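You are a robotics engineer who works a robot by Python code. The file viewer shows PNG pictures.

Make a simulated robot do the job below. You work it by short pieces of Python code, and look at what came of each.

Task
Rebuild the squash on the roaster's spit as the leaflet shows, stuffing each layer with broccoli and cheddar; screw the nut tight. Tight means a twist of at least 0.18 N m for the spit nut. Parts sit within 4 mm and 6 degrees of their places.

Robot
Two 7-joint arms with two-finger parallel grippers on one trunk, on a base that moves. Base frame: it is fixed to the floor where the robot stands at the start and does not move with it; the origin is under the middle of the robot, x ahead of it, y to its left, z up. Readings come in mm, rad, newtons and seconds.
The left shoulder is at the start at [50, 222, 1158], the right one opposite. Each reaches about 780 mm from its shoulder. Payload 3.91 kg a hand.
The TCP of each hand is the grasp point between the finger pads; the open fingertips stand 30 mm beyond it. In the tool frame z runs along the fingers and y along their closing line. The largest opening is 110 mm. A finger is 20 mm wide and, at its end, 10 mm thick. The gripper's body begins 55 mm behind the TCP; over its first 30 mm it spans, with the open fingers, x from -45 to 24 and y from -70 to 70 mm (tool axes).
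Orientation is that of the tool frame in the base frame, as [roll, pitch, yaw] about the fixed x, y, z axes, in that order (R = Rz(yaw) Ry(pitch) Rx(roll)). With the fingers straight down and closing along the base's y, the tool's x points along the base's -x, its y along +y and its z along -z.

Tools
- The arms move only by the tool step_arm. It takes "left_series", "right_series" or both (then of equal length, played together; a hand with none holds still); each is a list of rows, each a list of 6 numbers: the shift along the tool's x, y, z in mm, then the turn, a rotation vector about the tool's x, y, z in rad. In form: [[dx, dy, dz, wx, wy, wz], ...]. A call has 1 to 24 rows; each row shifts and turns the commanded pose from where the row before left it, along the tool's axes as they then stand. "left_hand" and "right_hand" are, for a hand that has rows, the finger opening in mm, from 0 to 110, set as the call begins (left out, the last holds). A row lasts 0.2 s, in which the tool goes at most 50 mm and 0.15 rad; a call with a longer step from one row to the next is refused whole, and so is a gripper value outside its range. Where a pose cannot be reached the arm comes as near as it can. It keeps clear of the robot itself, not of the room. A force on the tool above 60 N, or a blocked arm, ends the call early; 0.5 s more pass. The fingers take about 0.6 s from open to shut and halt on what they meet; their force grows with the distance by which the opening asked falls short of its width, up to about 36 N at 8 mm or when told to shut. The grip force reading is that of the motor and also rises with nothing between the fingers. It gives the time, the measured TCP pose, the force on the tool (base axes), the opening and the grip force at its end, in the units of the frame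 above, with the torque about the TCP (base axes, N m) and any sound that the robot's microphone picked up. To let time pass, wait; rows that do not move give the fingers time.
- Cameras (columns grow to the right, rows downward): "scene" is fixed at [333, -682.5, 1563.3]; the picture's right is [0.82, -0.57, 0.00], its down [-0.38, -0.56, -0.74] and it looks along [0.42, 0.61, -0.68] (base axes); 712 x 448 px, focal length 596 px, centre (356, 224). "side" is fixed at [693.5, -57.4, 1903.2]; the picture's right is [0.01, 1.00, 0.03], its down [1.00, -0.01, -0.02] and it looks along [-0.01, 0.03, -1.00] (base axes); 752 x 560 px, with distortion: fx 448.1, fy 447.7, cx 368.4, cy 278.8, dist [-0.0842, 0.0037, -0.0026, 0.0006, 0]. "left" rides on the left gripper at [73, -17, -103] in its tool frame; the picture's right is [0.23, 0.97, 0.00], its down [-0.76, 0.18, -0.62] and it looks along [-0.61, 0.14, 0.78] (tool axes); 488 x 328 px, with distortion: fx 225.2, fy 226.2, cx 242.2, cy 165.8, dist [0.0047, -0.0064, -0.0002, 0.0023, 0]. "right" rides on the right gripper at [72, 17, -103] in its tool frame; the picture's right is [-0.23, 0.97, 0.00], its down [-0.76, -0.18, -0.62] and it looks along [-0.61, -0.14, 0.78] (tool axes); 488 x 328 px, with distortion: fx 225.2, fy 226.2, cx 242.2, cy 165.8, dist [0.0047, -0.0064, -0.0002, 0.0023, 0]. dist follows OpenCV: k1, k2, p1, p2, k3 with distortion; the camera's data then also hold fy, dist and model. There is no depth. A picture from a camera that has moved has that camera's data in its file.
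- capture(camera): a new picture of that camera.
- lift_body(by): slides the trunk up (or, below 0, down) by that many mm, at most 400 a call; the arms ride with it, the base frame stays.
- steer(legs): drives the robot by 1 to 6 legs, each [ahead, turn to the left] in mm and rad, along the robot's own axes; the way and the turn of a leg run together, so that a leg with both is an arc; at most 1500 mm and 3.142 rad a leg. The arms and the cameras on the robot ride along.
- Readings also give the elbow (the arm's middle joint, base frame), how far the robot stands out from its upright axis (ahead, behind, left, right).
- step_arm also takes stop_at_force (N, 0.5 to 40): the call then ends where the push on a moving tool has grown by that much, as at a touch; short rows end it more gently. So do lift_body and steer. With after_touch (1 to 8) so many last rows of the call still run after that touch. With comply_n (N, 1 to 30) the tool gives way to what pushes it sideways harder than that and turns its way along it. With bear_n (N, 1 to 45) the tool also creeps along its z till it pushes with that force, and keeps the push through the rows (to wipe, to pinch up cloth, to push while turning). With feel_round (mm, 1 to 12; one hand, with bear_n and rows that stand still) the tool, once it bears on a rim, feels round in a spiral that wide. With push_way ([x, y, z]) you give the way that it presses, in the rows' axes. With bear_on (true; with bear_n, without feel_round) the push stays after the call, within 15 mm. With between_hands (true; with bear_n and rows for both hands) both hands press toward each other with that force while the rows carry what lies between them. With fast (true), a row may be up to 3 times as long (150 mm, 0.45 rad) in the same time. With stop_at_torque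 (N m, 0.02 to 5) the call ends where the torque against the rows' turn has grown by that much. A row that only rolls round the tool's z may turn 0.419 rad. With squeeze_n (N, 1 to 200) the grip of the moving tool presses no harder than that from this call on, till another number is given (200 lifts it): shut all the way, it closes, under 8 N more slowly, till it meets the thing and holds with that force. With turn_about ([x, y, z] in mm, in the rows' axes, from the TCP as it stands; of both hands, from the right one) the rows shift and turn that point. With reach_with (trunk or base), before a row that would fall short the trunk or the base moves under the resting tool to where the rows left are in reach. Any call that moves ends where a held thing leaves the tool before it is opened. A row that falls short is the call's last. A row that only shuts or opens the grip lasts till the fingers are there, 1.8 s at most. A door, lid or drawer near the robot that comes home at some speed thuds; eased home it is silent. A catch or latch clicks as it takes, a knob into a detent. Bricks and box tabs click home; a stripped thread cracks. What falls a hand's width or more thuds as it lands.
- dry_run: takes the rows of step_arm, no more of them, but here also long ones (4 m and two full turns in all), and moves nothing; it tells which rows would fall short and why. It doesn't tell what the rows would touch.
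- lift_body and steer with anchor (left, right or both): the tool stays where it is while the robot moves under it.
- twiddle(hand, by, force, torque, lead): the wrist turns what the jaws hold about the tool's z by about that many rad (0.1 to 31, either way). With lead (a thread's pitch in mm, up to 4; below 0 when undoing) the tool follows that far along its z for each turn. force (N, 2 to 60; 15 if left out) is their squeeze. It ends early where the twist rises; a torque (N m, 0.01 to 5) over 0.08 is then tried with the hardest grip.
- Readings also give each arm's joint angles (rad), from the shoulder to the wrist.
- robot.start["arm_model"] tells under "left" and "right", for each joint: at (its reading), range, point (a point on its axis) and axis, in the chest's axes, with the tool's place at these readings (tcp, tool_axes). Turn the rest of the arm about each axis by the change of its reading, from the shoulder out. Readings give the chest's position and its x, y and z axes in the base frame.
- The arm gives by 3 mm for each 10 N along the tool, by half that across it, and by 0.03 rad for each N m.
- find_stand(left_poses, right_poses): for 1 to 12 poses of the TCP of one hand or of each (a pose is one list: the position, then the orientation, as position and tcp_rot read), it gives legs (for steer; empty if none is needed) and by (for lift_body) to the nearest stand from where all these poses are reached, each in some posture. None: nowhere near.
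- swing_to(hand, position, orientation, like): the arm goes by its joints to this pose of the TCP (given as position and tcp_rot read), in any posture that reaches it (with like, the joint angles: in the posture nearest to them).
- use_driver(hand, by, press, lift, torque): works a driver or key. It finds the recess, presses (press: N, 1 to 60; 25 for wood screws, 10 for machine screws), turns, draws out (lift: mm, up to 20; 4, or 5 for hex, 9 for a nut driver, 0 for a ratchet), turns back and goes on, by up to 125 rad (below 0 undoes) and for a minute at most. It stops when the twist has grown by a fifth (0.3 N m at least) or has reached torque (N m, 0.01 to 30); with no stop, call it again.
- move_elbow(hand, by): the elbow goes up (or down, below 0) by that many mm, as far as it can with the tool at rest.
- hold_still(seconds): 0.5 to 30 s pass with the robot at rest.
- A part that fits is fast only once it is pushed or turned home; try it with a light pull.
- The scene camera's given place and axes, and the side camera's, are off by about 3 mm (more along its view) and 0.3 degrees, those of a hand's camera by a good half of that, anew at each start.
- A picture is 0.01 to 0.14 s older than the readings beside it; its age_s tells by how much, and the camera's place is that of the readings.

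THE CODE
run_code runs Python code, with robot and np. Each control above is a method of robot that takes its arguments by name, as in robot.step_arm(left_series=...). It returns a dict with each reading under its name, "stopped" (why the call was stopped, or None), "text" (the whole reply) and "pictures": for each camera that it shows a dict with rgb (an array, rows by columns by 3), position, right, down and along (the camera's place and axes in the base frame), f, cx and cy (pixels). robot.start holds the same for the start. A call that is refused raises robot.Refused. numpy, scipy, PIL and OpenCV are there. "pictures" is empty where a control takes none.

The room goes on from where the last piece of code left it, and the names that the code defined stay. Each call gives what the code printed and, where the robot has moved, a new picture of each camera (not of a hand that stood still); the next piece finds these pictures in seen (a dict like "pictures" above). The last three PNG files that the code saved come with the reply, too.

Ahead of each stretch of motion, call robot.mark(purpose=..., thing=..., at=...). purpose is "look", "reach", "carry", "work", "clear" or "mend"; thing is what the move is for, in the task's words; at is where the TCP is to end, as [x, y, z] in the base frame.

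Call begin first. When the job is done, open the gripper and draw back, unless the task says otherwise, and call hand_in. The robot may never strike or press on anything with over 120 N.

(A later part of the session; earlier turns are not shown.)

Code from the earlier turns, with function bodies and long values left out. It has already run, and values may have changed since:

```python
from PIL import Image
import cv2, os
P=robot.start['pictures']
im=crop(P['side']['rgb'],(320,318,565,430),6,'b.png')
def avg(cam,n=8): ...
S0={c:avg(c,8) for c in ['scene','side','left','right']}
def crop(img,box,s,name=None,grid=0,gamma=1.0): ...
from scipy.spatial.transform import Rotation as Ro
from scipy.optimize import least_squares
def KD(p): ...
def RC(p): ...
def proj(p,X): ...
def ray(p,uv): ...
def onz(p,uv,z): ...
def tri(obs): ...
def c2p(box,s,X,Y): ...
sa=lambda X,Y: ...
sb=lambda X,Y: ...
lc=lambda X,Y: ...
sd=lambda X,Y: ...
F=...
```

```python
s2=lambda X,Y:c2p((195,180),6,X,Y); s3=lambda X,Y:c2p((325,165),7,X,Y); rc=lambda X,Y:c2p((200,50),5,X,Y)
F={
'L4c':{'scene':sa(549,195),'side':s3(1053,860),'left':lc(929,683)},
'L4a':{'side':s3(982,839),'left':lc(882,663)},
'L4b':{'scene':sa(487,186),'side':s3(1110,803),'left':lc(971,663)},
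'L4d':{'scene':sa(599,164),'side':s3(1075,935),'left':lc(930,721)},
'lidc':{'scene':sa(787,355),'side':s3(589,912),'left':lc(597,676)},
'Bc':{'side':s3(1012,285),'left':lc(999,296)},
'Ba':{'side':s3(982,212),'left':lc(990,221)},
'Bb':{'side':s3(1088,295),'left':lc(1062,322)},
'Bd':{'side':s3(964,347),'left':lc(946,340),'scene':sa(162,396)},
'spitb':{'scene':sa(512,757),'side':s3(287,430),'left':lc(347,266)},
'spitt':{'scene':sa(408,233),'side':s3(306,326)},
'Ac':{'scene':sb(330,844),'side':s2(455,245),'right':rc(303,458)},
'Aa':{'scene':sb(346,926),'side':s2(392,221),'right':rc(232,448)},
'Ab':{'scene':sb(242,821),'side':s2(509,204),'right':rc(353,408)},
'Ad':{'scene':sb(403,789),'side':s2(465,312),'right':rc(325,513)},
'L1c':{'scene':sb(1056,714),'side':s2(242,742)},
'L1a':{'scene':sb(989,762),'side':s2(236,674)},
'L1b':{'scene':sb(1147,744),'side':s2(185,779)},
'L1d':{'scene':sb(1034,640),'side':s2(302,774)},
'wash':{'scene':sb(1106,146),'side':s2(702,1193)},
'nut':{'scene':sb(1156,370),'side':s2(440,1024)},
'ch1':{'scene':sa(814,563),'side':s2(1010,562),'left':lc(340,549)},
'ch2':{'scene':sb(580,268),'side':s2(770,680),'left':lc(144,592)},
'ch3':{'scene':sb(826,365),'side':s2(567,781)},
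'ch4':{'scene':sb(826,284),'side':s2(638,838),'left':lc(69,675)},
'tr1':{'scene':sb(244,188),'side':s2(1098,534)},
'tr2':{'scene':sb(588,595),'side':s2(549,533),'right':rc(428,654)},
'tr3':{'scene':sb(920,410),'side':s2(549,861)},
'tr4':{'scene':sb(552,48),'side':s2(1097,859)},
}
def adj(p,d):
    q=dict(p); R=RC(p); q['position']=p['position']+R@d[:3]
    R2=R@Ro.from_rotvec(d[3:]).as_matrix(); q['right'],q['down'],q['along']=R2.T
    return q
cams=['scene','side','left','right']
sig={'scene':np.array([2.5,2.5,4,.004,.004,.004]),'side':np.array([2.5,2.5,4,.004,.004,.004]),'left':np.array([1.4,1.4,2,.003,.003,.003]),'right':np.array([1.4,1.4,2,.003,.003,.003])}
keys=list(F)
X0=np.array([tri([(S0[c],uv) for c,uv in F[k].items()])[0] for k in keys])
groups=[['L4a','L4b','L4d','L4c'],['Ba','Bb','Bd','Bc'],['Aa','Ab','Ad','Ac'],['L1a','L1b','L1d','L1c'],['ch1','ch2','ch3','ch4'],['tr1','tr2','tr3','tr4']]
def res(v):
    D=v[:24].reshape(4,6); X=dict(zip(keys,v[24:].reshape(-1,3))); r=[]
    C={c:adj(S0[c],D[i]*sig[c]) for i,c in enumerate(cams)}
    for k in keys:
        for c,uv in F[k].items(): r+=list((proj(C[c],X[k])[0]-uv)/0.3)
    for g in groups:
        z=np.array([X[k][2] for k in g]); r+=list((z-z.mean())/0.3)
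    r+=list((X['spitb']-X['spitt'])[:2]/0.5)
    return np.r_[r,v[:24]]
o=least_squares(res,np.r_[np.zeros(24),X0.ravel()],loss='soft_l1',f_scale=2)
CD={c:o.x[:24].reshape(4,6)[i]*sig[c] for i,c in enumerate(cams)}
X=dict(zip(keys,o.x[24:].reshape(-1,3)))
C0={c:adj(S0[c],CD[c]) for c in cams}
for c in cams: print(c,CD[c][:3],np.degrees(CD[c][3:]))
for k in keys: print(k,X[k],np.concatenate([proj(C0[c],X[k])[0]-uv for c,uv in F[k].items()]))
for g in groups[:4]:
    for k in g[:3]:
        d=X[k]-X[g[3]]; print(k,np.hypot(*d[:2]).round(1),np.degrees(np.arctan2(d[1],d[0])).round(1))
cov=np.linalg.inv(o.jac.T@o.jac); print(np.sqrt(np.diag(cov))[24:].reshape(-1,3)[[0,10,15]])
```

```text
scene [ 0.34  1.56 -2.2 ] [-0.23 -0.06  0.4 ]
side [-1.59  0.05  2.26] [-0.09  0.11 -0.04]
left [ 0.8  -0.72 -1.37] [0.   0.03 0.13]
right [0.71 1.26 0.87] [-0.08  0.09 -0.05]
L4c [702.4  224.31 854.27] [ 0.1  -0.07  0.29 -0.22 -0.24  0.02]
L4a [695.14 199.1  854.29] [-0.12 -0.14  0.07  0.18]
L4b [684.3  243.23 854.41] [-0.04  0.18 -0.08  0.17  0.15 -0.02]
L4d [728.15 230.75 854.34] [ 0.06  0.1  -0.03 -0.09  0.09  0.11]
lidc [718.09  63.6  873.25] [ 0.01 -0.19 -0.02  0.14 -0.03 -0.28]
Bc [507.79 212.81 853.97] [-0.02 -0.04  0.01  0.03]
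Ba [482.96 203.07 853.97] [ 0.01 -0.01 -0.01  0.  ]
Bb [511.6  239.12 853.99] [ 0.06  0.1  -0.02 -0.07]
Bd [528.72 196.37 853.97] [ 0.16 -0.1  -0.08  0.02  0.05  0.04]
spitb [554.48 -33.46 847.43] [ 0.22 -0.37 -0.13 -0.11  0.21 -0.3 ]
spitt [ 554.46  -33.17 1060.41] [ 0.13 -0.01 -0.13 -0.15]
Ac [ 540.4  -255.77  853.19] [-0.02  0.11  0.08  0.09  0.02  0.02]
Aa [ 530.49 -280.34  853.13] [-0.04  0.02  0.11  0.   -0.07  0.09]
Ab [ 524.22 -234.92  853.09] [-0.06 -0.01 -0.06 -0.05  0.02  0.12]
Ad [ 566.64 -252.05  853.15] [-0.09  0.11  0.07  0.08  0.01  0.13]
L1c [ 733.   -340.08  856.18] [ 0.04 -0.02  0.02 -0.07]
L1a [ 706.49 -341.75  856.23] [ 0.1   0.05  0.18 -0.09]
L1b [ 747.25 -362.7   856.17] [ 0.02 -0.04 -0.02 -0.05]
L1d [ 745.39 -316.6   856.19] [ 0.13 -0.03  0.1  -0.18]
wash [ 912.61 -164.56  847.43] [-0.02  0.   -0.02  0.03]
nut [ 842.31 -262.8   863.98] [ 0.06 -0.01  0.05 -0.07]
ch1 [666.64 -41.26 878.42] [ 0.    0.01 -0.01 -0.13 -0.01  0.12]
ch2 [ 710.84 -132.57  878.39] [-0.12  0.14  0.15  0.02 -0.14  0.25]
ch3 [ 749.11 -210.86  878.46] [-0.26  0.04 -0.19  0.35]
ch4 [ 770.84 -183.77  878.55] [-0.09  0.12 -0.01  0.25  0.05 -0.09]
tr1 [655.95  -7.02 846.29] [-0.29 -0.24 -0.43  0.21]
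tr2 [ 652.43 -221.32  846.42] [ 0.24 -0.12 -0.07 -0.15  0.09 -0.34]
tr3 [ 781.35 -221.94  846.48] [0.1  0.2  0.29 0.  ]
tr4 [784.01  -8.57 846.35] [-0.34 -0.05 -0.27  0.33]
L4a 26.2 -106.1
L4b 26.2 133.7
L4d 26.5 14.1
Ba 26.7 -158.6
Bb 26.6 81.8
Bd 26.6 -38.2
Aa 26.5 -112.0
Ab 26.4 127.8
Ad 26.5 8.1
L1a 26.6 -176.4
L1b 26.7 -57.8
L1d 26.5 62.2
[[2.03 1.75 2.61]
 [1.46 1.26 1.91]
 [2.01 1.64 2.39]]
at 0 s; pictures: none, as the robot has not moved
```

```python
from scipy.ndimage import map_coordinates, gaussian_filter, maximum_filter
def circ(c,r,z,n=72,a0=0,a1=2*np.pi):
    t=np.linspace(a0,a1,n,endpoint=False); return np.c_[c[0]+r*np.cos(t),c[1]+r*np.sin(t),np.full(n,z)]
def samp(img,uv):
    return np.stack([map_coordinates(img[...,i].astype(float),[uv[:,1],uv[:,0]],order=1,mode='nearest') for i in range(3)],1)
def cscore(p,c,r,z):
    a=proj(p,circ(c,r,z)); b=proj(p,circ(c,r+1,z)); t=np.roll(a,-1,0)-np.roll(a,1,0); n=np.c_[t[:,1],-t[:,0]]; n/=np.linalg.norm(n,axis=1,keepdims=True)
    n*=np.sign(((b-a)*n).sum(1))[:,None]
    d=samp(p['rgb'],a+.7*n)-samp(p['rgb'],a-.7*n)
    return np.mean(np.sqrt(np.linalg.norm(d,axis=1)))
for name,c,cs in [('L1',X['L1c'],['scene','side']),('A',X['Ac'],['scene','side','right']),('B',X['Bc'],['left','side']),('L4',X['L4c'],['scene','side','left']),('lid',X['lidc'],['scene','side','left']),('roast',X['spitb'],['scene','side','left'])]:
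    rs=np.arange(15,92,.5); zs=np.arange(835,900,1.)
    M=np.array([[sum(cscore(C0[k],c,r,z) for k in cs) for r in rs] for z in zs])
    pk=np.argwhere((maximum_filter(M,7)==M)); pk=sorted(pk,key=lambda q:-M[q[0],q[1]])[:7]
    print(name,[(float(rs[j]),float(zs[i]),round(M[i,j]/len(cs),1)) for i,j in pk])
```

```text
L1 [(61.0, 880.0, np.float64(9.4)), (52.5, 880.0, np.float64(9.1)), (54.0, 890.0, np.float64(6.8)), (18.5, 856.0, np.float64(6.0)), (43.5, 854.0, np.float64(5.5)), (40.0, 838.0, np.float64(5.5)), (44.0, 844.0, np.float64(5.4))]
A [(57.5, 878.0, np.float64(10.4)), (62.5, 878.0, np.float64(7.6)), (65.5, 877.0, np.float64(7.5)), (62.5, 871.0, np.float64(7.3)), (68.5, 863.0, np.float64(6.2)), (55.5, 860.0, np.float64(6.0)), (69.0, 837.0, np.float64(5.9))]
B [(60.5, 880.0, np.float64(10.2)), (69.5, 879.0, np.float64(8.5)), (67.5, 864.0, np.float64(8.0)), (66.0, 880.0, np.float64(7.5)), (61.5, 842.0, np.float64(5.9)), (55.5, 837.0, np.float64(5.8)), (57.0, 856.0, np.float64(5.8))]
L4 [(45.0, 879.0, np.float64(11.5)), (53.5, 879.0, np.float64(7.3)), (30.5, 895.0, np.float64(6.1)), (18.5, 854.0, np.float64(6.0)), (33.5, 891.0, np.float64(5.8)), (65.5, 839.0, np.float64(5.8)), (59.0, 868.0, np.float64(5.7))]
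lid [(18.0, 873.0, np.float64(6.9)), (21.5, 873.0, np.float64(6.5)), (21.5, 877.0, np.float64(6.3)), (53.5, 839.0, np.float64(5.7)), (50.5, 849.0, np.float64(5.6)), (43.0, 858.0, np.float64(5.2)), (43.5, 895.0, np.float64(4.6))]
roast [(85.0, 861.0, np.float64(6.4)), (78.5, 859.0, np.float64(5.6)), (86.5, 850.0, np.float64(5.4)), (82.0, 841.0, np.float64(4.7)), (77.5, 846.0, np.float64(4.5)), (89.0, 835.0, np.float64(3.9)), (72.0, 874.0, np.float64(3.9))]
at 0 s; pictures: none, as the robot has not moved
```

```python
# leaflet corners
lf={'tl':{'side':(556,420),'scene':None}}
crop(S0['side']['rgb'],(180,10,300,140),7,'a.png',10,gamma=.6)
crop(S0['scene']['rgb'],(0,0,240,400),3,'b.png',20,gamma=.6)
def tolocal(X,Y): return c2p((265,0),5,X,Y)
def sdl(X,Y): return c2p((320,318),6,1470-1-X,672-1-Y)
BL=tri([(C0['scene'],tolocal(35,640)),(C0['side'],sdl(332,622))])
BR=tri([(C0['scene'],sb(738,208)),(C0['side'],sdl(1385,614))])
TR=tri([(C0['scene'],tolocal(1034,408)),(C0['side'],sdl(1428,32))])
print(BL,BR,TR)
BL,BR,TR=BL[0],BR[0],TR[0]; TL=BL+TR-BR; print(TL)
W=int(np.linalg.norm(BR-BL)*3.6);H=int(np.linalg.norm(TR-BR)*3.6)
u,v=np.meshgrid(np.linspace(0,1,W),np.linspace(0,1,H))
PP=TL+u[...,None]*(TR-TL)+v[...,None]*(BR-TR)
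out=[]
for c in ['scene','side']:
    uv=proj(C0[c],PP.reshape(-1,3)).reshape(H,W,2).astype(np.float32)
    out.append(cv2.remap(S0[c]['rgb'],uv[...,0],uv[...,1],cv2.INTER_CUBIC))
Image.fromarray(np.vstack(out)).save('c.png')
```

```text
(array([796.85, 307.81, 845.41]), array([-0.27,  0.01, -0.14,  0.27])) (array([ 792.19, -111.23,  842.49]), array([ 0.08, -0.01,  0.06, -0.09])) (array([ 942.22, -113.58, 1102.42]), array([ 0.19, -0.03,  0.13, -0.18]))
[ 946.88  305.46 1105.35]
at 0 s; pictures: a.png, b.png
```

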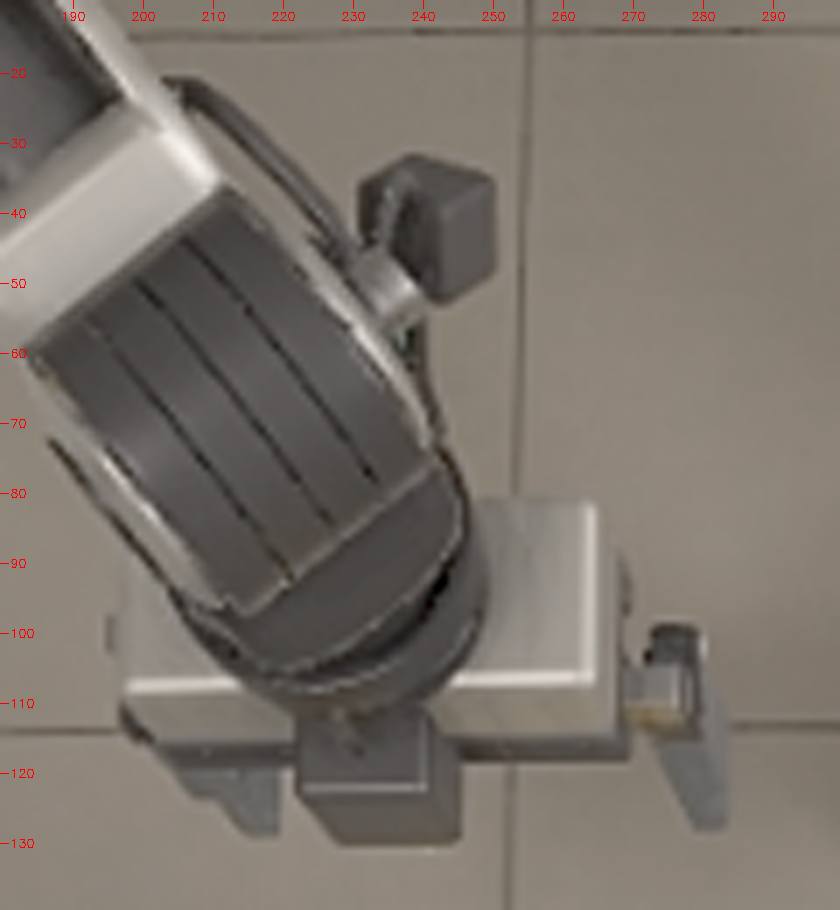

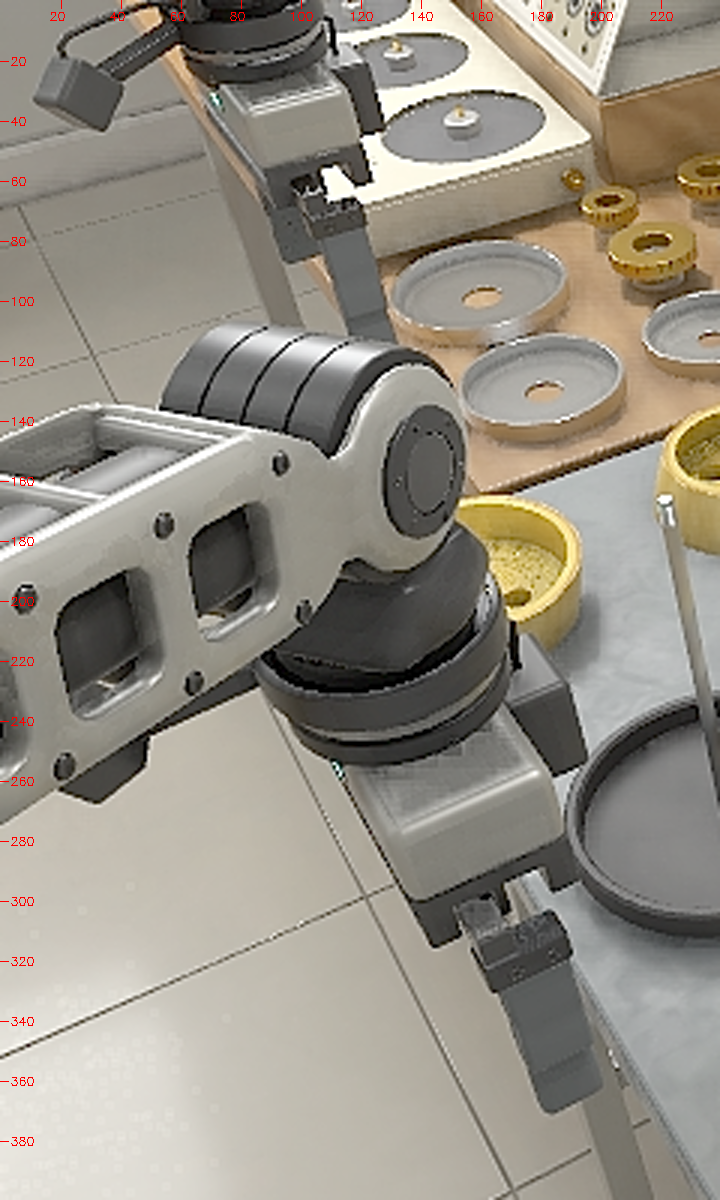

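View /workdir/runs/start0/c.png

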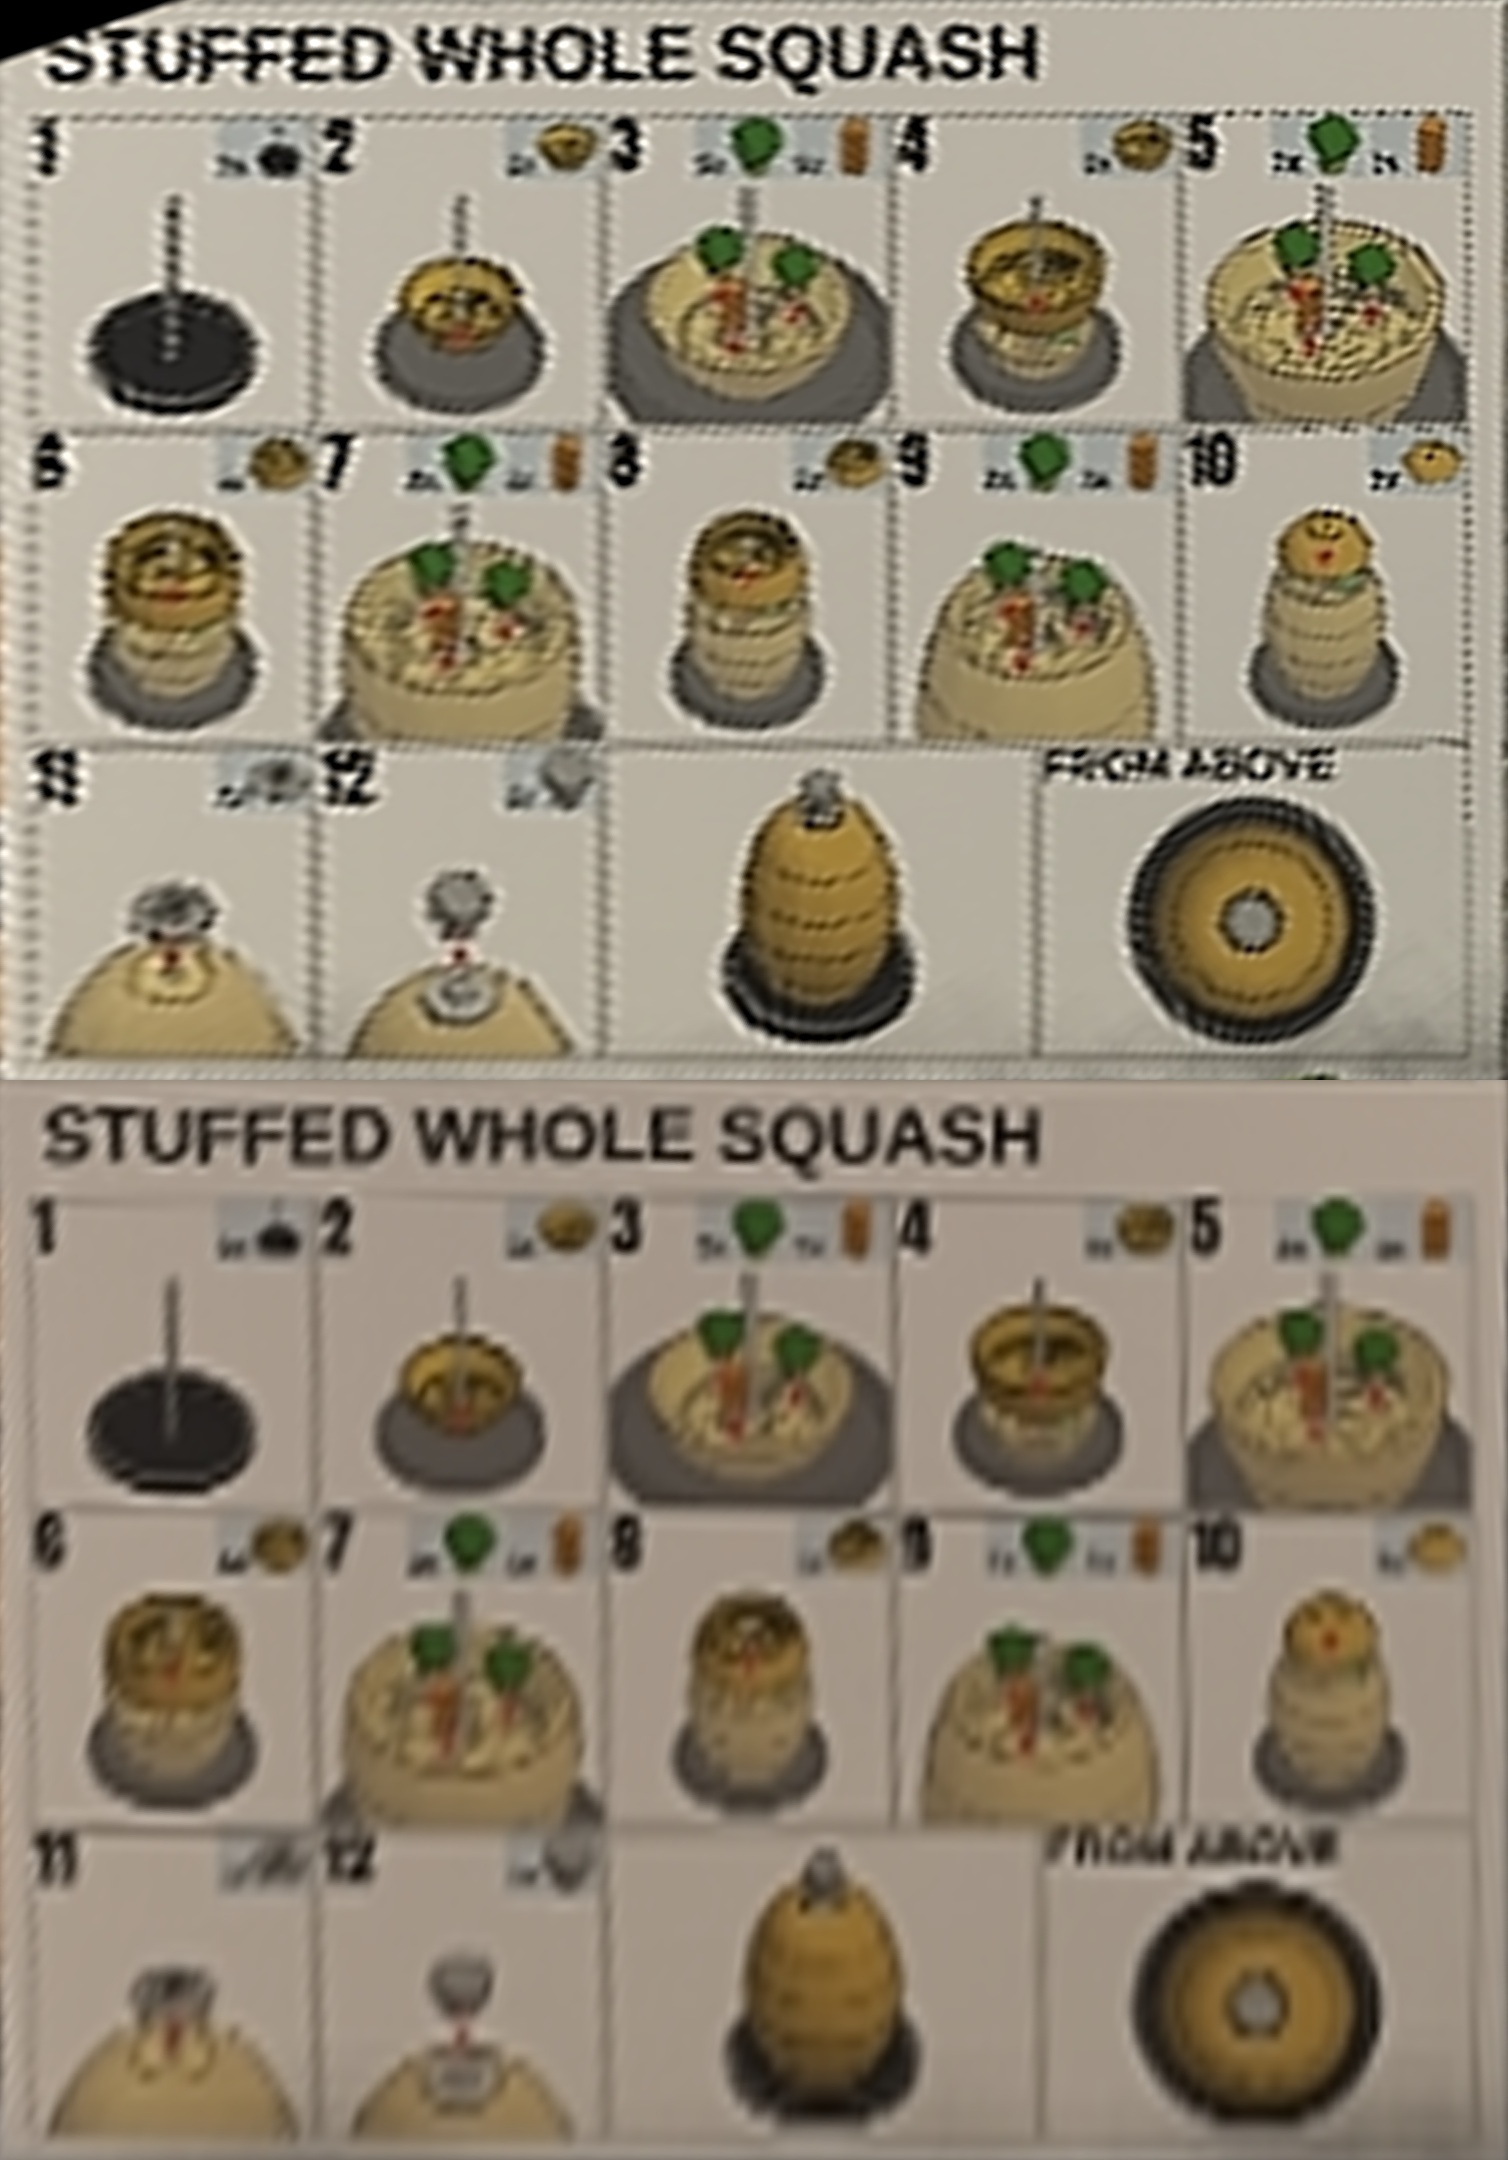

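```python
import time
ST={'last':robot.start}
def pose(h,r=None):
    r=r or ST['last']; return np.array(r[h+'_position'],float),Ro.from_euler('xyz',r[h+'_tcp_rot']).as_matrix()
def boxes(op,h):
    g=op/2; B=[]
    for s in (1,-1):
        for (x,t,z0,z1) in [(10,10,12,30),(10,15,-42,12),(14,16,-55,-42)]:
            B.append((np.array([-x,min(s*g,s*(g+t)),z0]),np.array([x,max(s*g,s*(g+t)),z1])))
    B.append((np.array([-24,-55,-115]),np.array([24,55,-55])))
    B.append((np.array([-45,-15,-115]),np.array([-24,15,-65])))
    return B
def drawline(a,p,box,s,P3,col):
    uv=(proj(p,P3)-np.array(box[:2])+.5)*s-.5
    cv2.polylines(a,[np.round(uv*16).astype(np.int32)],False,col,1,cv2.LINE_AA,4)
def drawbox(a,p,box,s,T,lo,hi,col=(255,0,0)):
    import itertools
    for ax in range(3):
        o=[i for i in range(3) if i!=ax]
        for i,j in itertools.product((0,1),(0,1)):
            q=np.zeros((8,3)); q[:,ax]=np.linspace(lo[ax],hi[ax],8); q[:,o[0]]=(lo,hi)[i][o[0]]; q[:,o[1]]=(lo,hi)[j][o[1]]
            W=T[0]+q@T[1].T
            if ((W-p['position'])@RC(p))[:,2].min()>10: drawline(a,p,box,s,W,col)
for nm,c,h,box,s in [('a.png','side','right',(185,60,295,140),10),('b.png','scene','right',(100,190,220,385),6),('c.png','left','left',(0,80,488,328),3)]:
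    a=crop(S0[c]['rgb'],box,s,gamma=.55)
    for lo,hi in boxes(110,h): drawbox(a,C0[c],box,s,pose(h),lo,hi)
    Image.fromarray(a).save(nm)
```

```text
at 0 s; pictures: a.png, b.png, c.png
```

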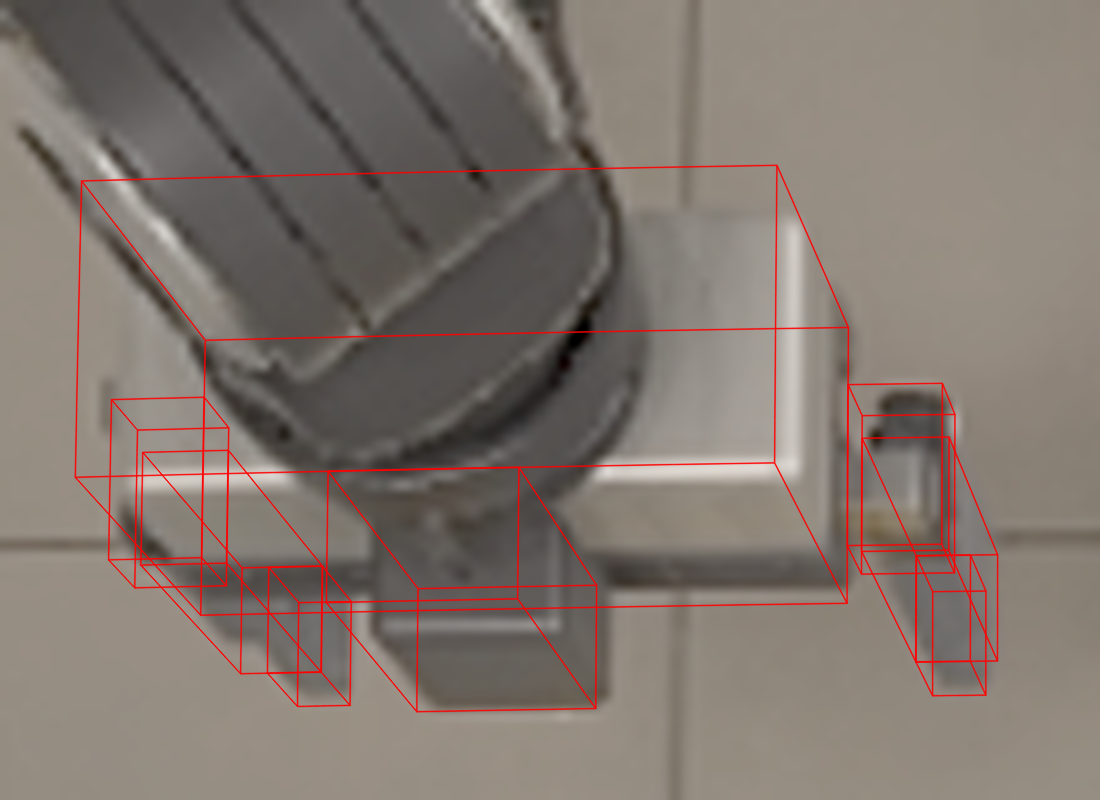

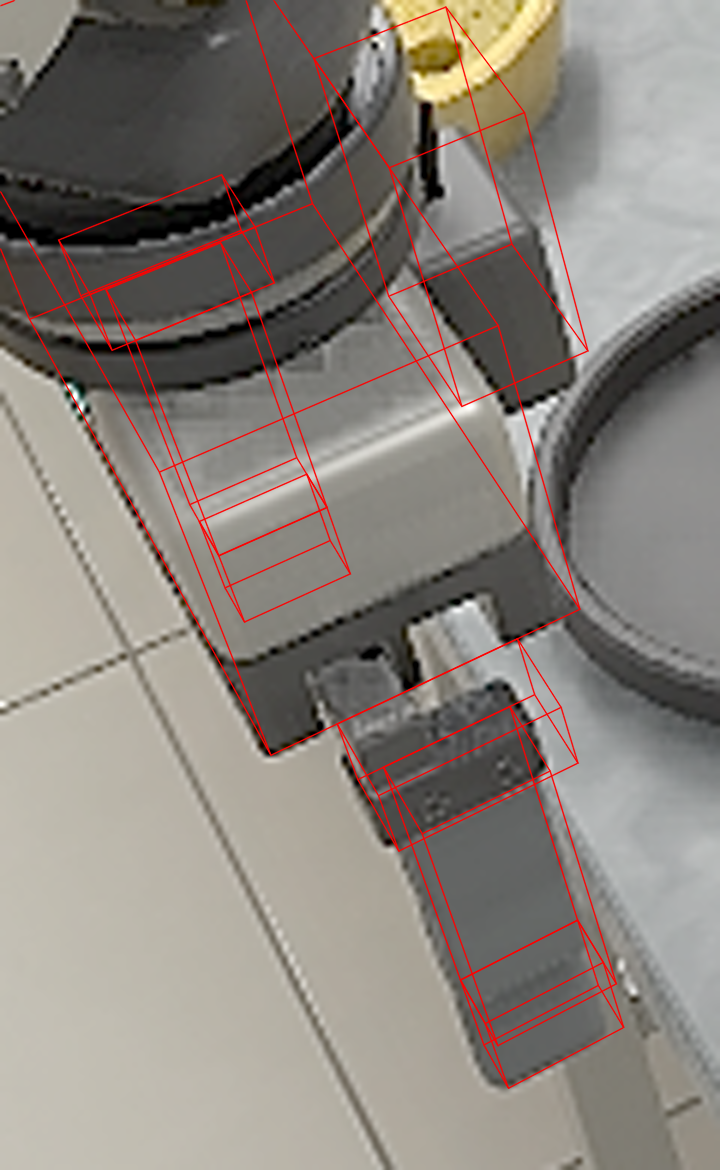

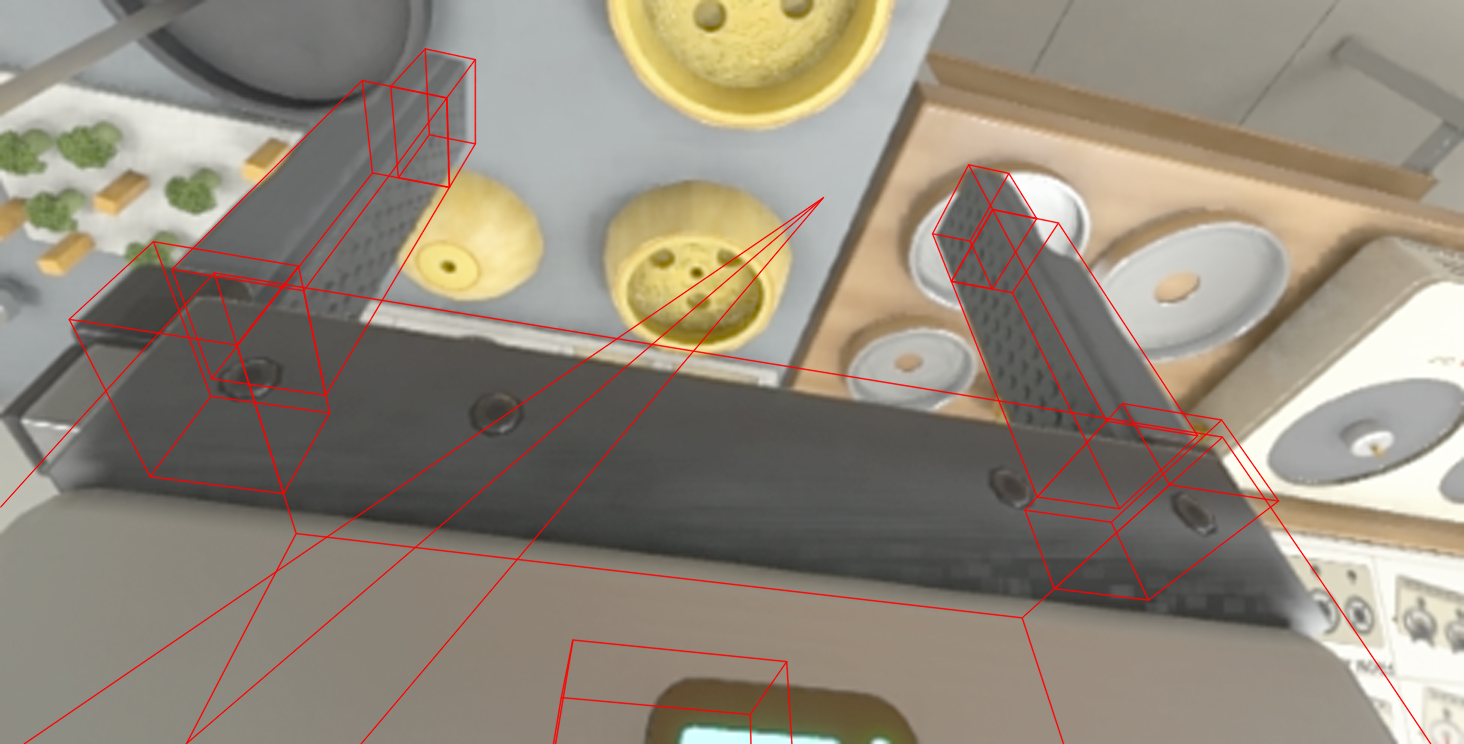

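```python
def overlay(p,box,s,curves,name=None,gamma=.8,grid=0):
    a=crop(p['rgb'],box,s,gamma=gamma,grid=grid)
    for cv_ in curves:
        if len(cv_)==1:
            uv=(proj(p,cv_)[0]-np.array(box[:2])+.5)*s-.5; cv2.drawMarker(a,tuple(int(round(x)) for x in uv),(255,0,0),cv2.MARKER_CROSS,9,1)
        else: drawline(a,p,box,s,np.array(cv_),(255,0,0))
    if name: Image.fromarray(a).save(name)
    return a
def ring(c,r,z,n=48): q=circ(c,r,z,n); return np.vstack([q,q[:1]])
def around(p,P3,w,h=None):
    u,v=proj(p,P3)[0]; h=h or w; H,W=p['rgb'].shape[:2]
    x0=int(np.clip(round(u-w),0,W-2*w)); y0=int(np.clip(round(v-h),0,H-2*h)); return (x0,y0,x0+2*w,y0+2*h)
c=X['lidc']
cur=[ring(c,r,z) for r,z in [(53.5,839),(49,849),(41,859),(21.5,873)]]
A=[overlay(C0[k],around(C0[k],c-[0,0,15],36,30),9,cur) for k in ['scene','left']]
B=[overlay(C0[k],around(C0[k],c-[0,0,15],36,30),9,[]) for k in ['scene','left']]
Image.fromarray(np.vstack([np.hstack(A),np.hstack(B)])).save('a.png')
crop(S0['scene']['rgb'],(290,205,420,300),11,'b.png',10,gamma=.8)
A=[crop(S0['scene']['rgb'],around(C0['scene'],X[k]-[0,0,6],18),18,None,5,gamma=.7) for k in ['wash','nut']]
B=[crop(S0['side']['rgb'],around(C0['side'],X[k]-[0,0,6],12),27,None,5,gamma=1) for k in ['wash','nut']]
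Image.fromarray(np.vstack([np.hstack(A),np.hstack(B)])).save('c.png')
print([around(C0['scene'],X[k]-[0,0,6],18) for k in ['wash','nut']],[around(C0['side'],X[k]-[0,0,6],12) for k in ['wash','nut']])
```

```text
[(442, 213, 478, 249), (452, 258, 488, 294)] [(300, 366, 324, 390), (256, 338, 280, 362)]
at 0 s; pictures: a.png, b.png, c.png
```

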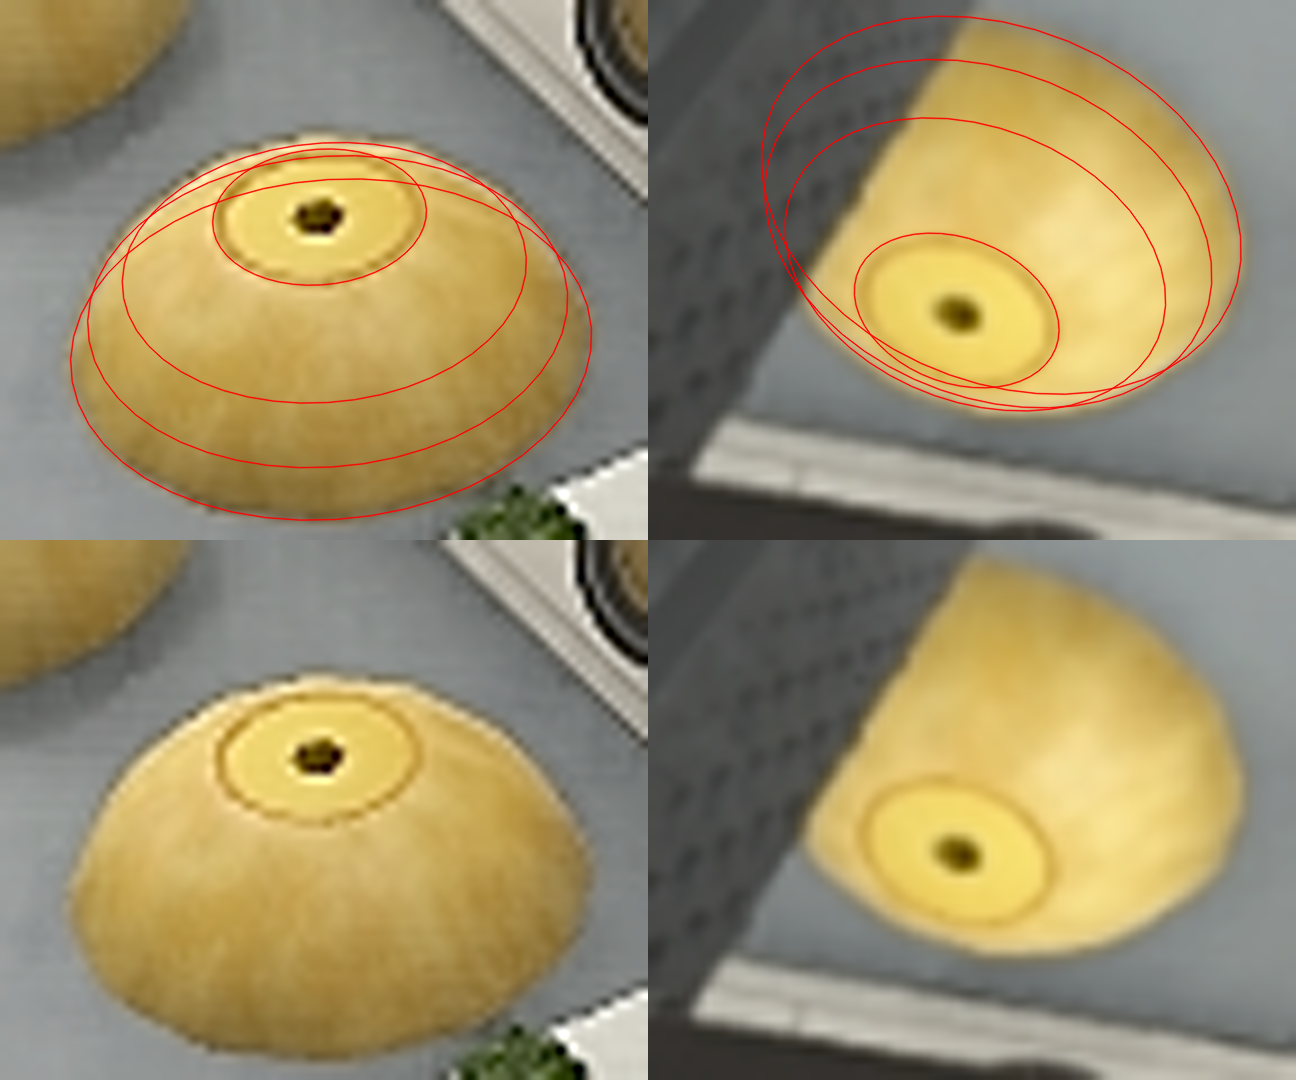

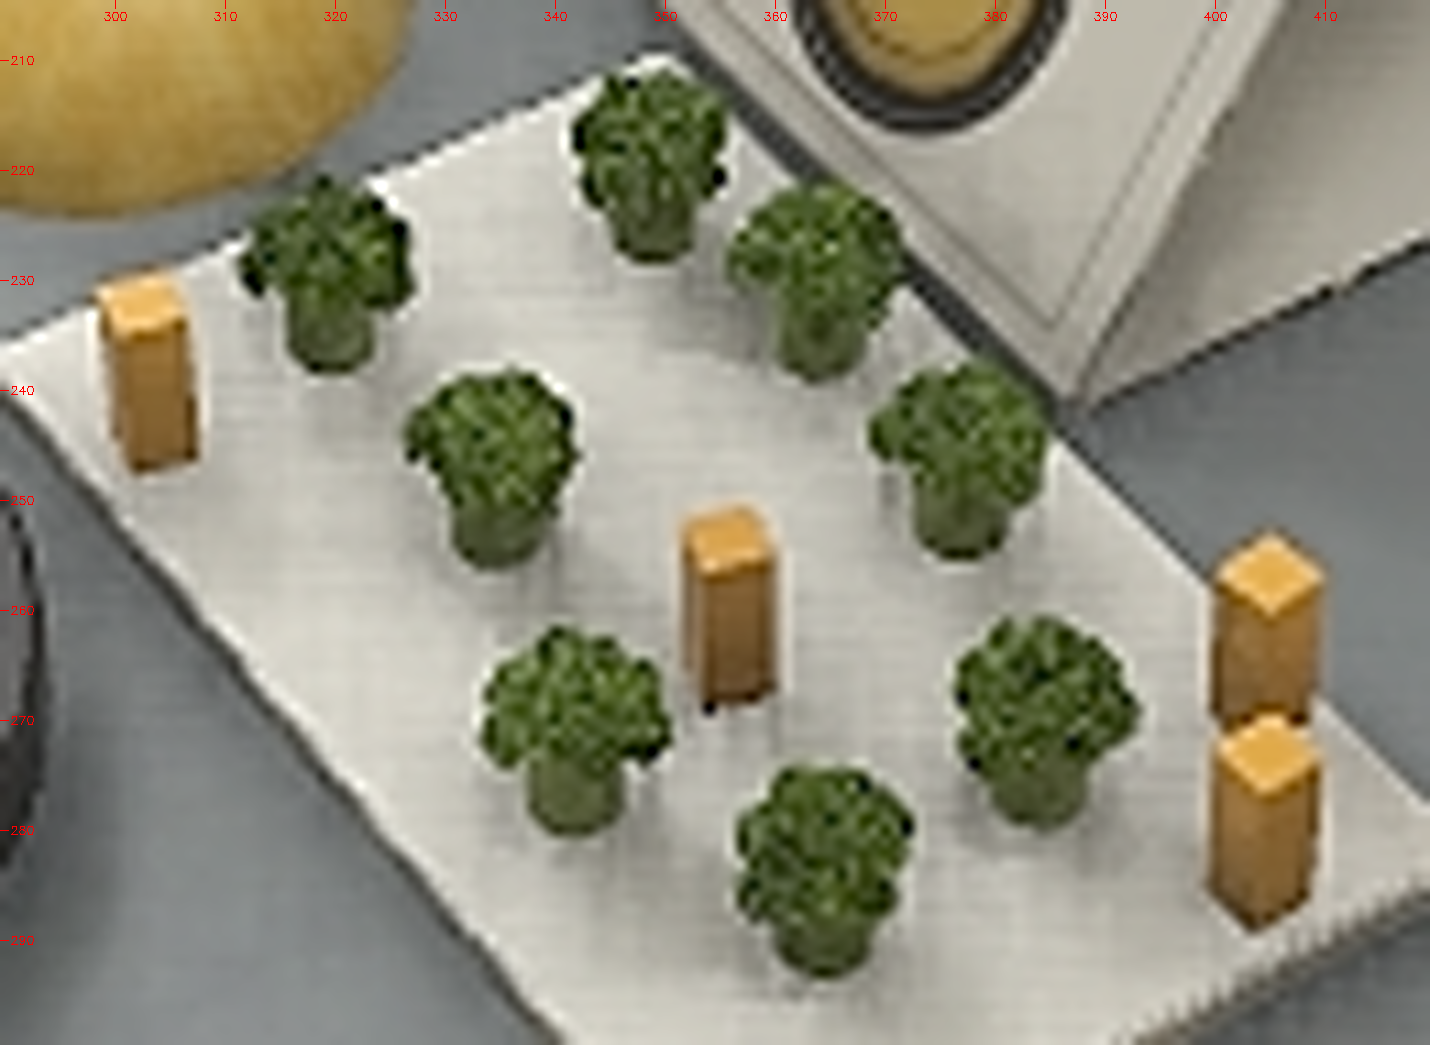

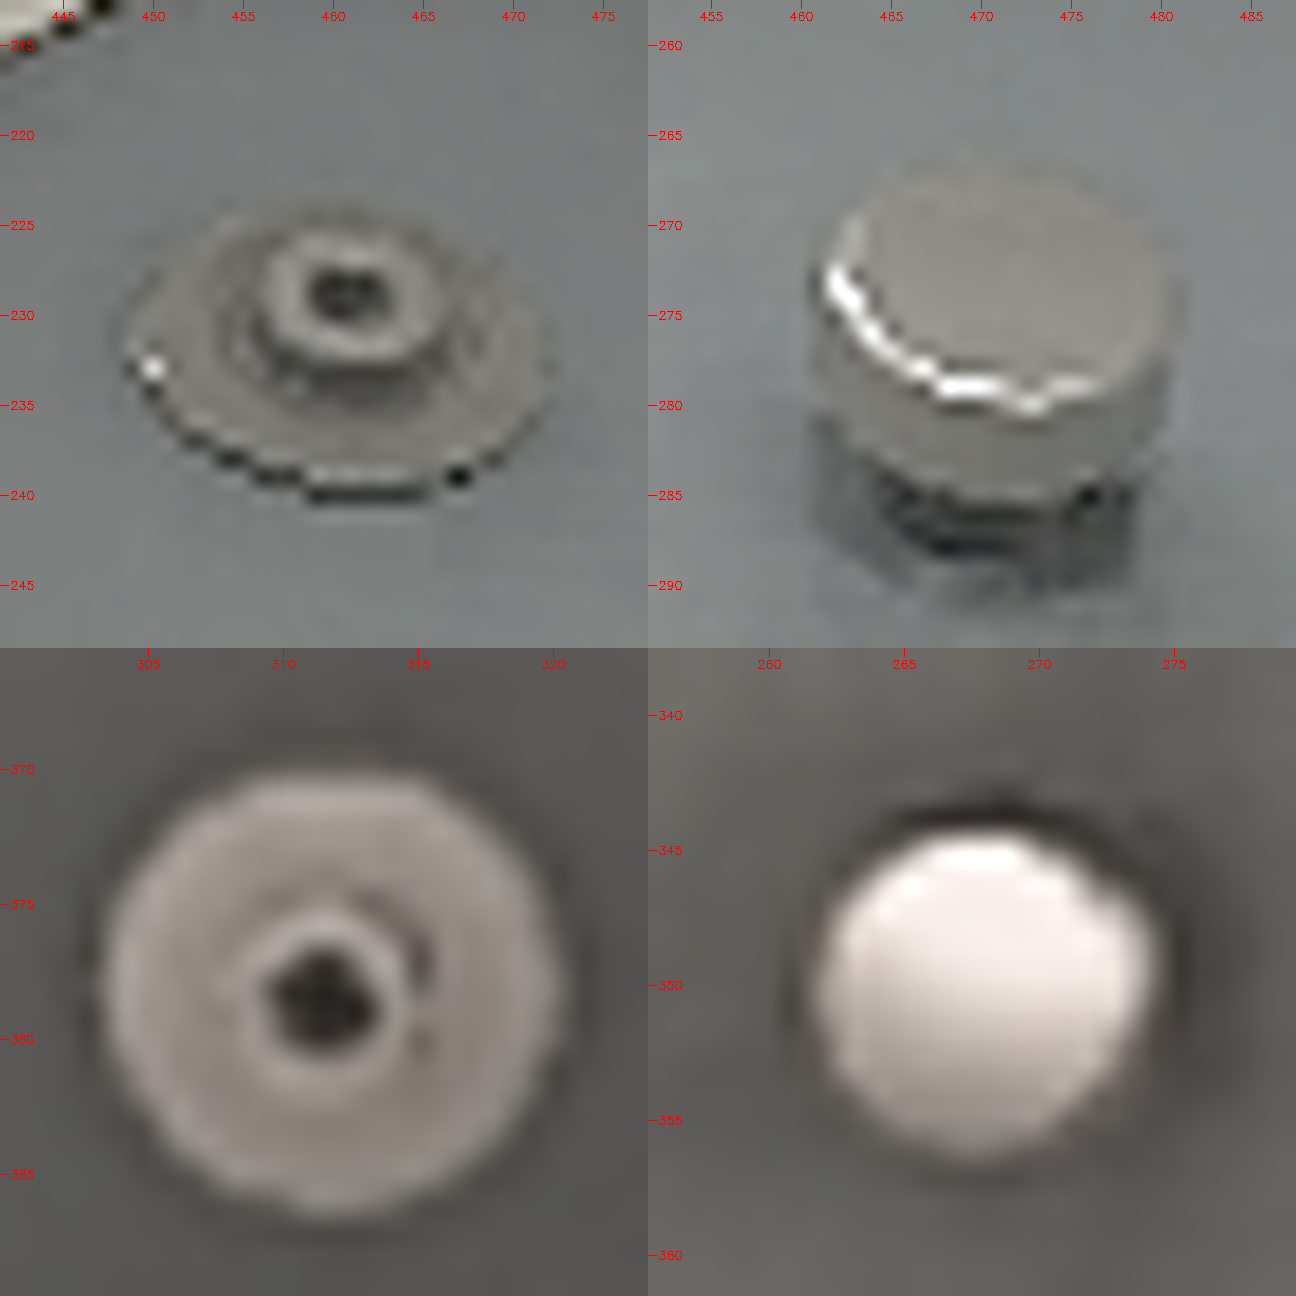

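```python
from scipy import ndimage as ndi
ZT=846.4
s4=lambda X,Y:c2p((290,205),11,X,Y)
low=[(330,376),(654,264),(820,381),(497,568),(959,560),(575,837),(1038,830),(824,978)]
im=S0['side']['rgb'].astype(float)
m=(im.sum(2)<(im[296:306,340:360].sum(2).mean()+130)/2)&(im[...,1]>im[...,0]-3); mm=np.zeros_like(m); mm[271:322,290:375]=True
lab,n=ndi.label(ndi.binary_fill_holes(m&mm)); cs=[np.array(ndi.center_of_mass(lab==i+1))[::-1] for i in range(n) if (lab==i+1).sum()>40]
crown=[onz(C0['side'],c,ZT+22) for c in cs]
BRO={}
for i,l in enumerate(low):
    q=onz(C0['scene'],s4(*l),ZT); d=(q-C0['scene']['position'])[:2]; d/=np.linalg.norm(d); q[:2]+=d*6.8
    c=min(crown,key=lambda c:np.linalg.norm(c[:2]-q[:2])); print(i+1,q,c[:2]-q[:2]); BRO[i+1]=(q[:2]+c[:2])/2
# cheddar: top corners
tops={1:[(97,290),(168,270),(187,315),(120,337)],2:[(682,525),(748,505),(775,548),(708,573)],4:[(1215,578),(1272,533),(1324,574),(1270,615)],3:[(1215,752),(1274,712),(1320,752),(1268,795)]}
CH={}
for k,t in tops.items():
    q=np.array([onz(C0['scene'],s4(*x),878.4) for x in t])[:,:2]; e=np.roll(q,-1,0)-q
    a=np.angle(np.mean(np.exp(4j*np.arctan2(e[:,1],e[:,0]))))/4
    print(k,q.mean(0),np.linalg.norm(e,axis=1),np.degrees(a)); CH[k]=(X['ch%d'%k][:2].copy(),np.degrees(a))
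AM=robot.start['arm_model']
def fk(h,q,chest):
    m=AM[h]; R=np.eye(3); t=np.zeros(3); pts=[]
    for i in range(7):
        p=np.array(m['point'][i]); a=np.array(m['axis'][i]); a=a/np.linalg.norm(a)
        pts.append(R@p+t+chest)
        Ri=Ro.from_rotvec(a*(q[i]-m['at'][i])).as_matrix(); t=t+R@(p-Ri@p); R=R@Ri
    return R@np.array(m['tcp'])+t+chest,R@np.array(m['tool_axes']).T,np.array(pts)
def Rt(cam,lean=0,side=0):
    "cam: heading of tool x (deg); lean: wrist leans toward the camera side; side: wrist leans toward tool +y"
    c=np.radians(cam); x=np.array([np.cos(c),np.sin(c),0]); z=np.array([0,0,-1.]); R=np.c_[x,np.cross(z,x),z]
    return R@Ro.from_rotvec([np.radians(side),0,0]).as_matrix()@Ro.from_rotvec([0,-np.radians(lean),0]).as_matrix()
print(Rt(180,20),Rt(180,0,20))
def ik(h,p,R,chest,q0,w=1.0):
    rg=np.array(AM[h]['range']); q0=np.clip(q0,rg[:,0]+.02,rg[:,1]-.02)
    def f(q):
        a,b,_=fk(h,q,chest); return np.r_[a-p,300*Ro.from_matrix(b.T@R).as_rotvec(),w*(q-q0)]
    o=least_squares(f,q0,bounds=(rg[:,0]+.01,rg[:,1]-.01),max_nfev=40); return o.x,np.linalg.norm(o.fun[:6])
crop(S0['side']['rgb'],(290,0,470,200),5,'a.png',20,gamma=.7)
print(onz(C0['side'],(325,135),100),onz(C0['side'],(370,183),839),onz(C0['side'],(370,10),1000))
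```

```text
1 [701.38 -36.31 846.4 ] [-0.42 -2.72]
2 [757.71 -44.71 846.4 ] [-0.85 -2.52]
3 [764.04 -81.87 846.4 ] [-1.21 -1.18]
4 [699.95 -86.45 846.4 ] [-0.79 -2.37]
5 [ 758.88 -125.93  846.4 ] [-1.37 -1.72]
6 [ 679.32 -138.63  846.4 ] [-1.02 -1.9 ]
7 [ 735.91 -176.84  846.4 ] [-1.5  -0.99]
8 [ 693.73 -181.65  846.4 ] [-1.15 -1.17]
1 [667.   -41.11] [11.38 10.54 10.89 11.14] -12.412538341518946
2 [ 711.07 -132.99] [10.47  9.64 10.95 10.49] -11.062628267530668
4 [ 770.95 -184.44] [12.63 10.91 11.64 10.57] 9.055486870040177
3 [ 749.22 -211.71] [11.63  9.77 11.26 10.75] 6.480335892472359
[[-0.94  0.    0.34]
 [ 0.    1.   -0.  ]
 [-0.34  0.   -0.94]] [[-1.    0.   -0.  ]
 [ 0.    0.94 -0.34]
 [ 0.   -0.34 -0.94]]
[  83.44 -175.44  100.  ] [450.72 -21.21 839.  ] [ 120.57  -22.64 1000.  ]
at 0 s; pictures: a.png
```

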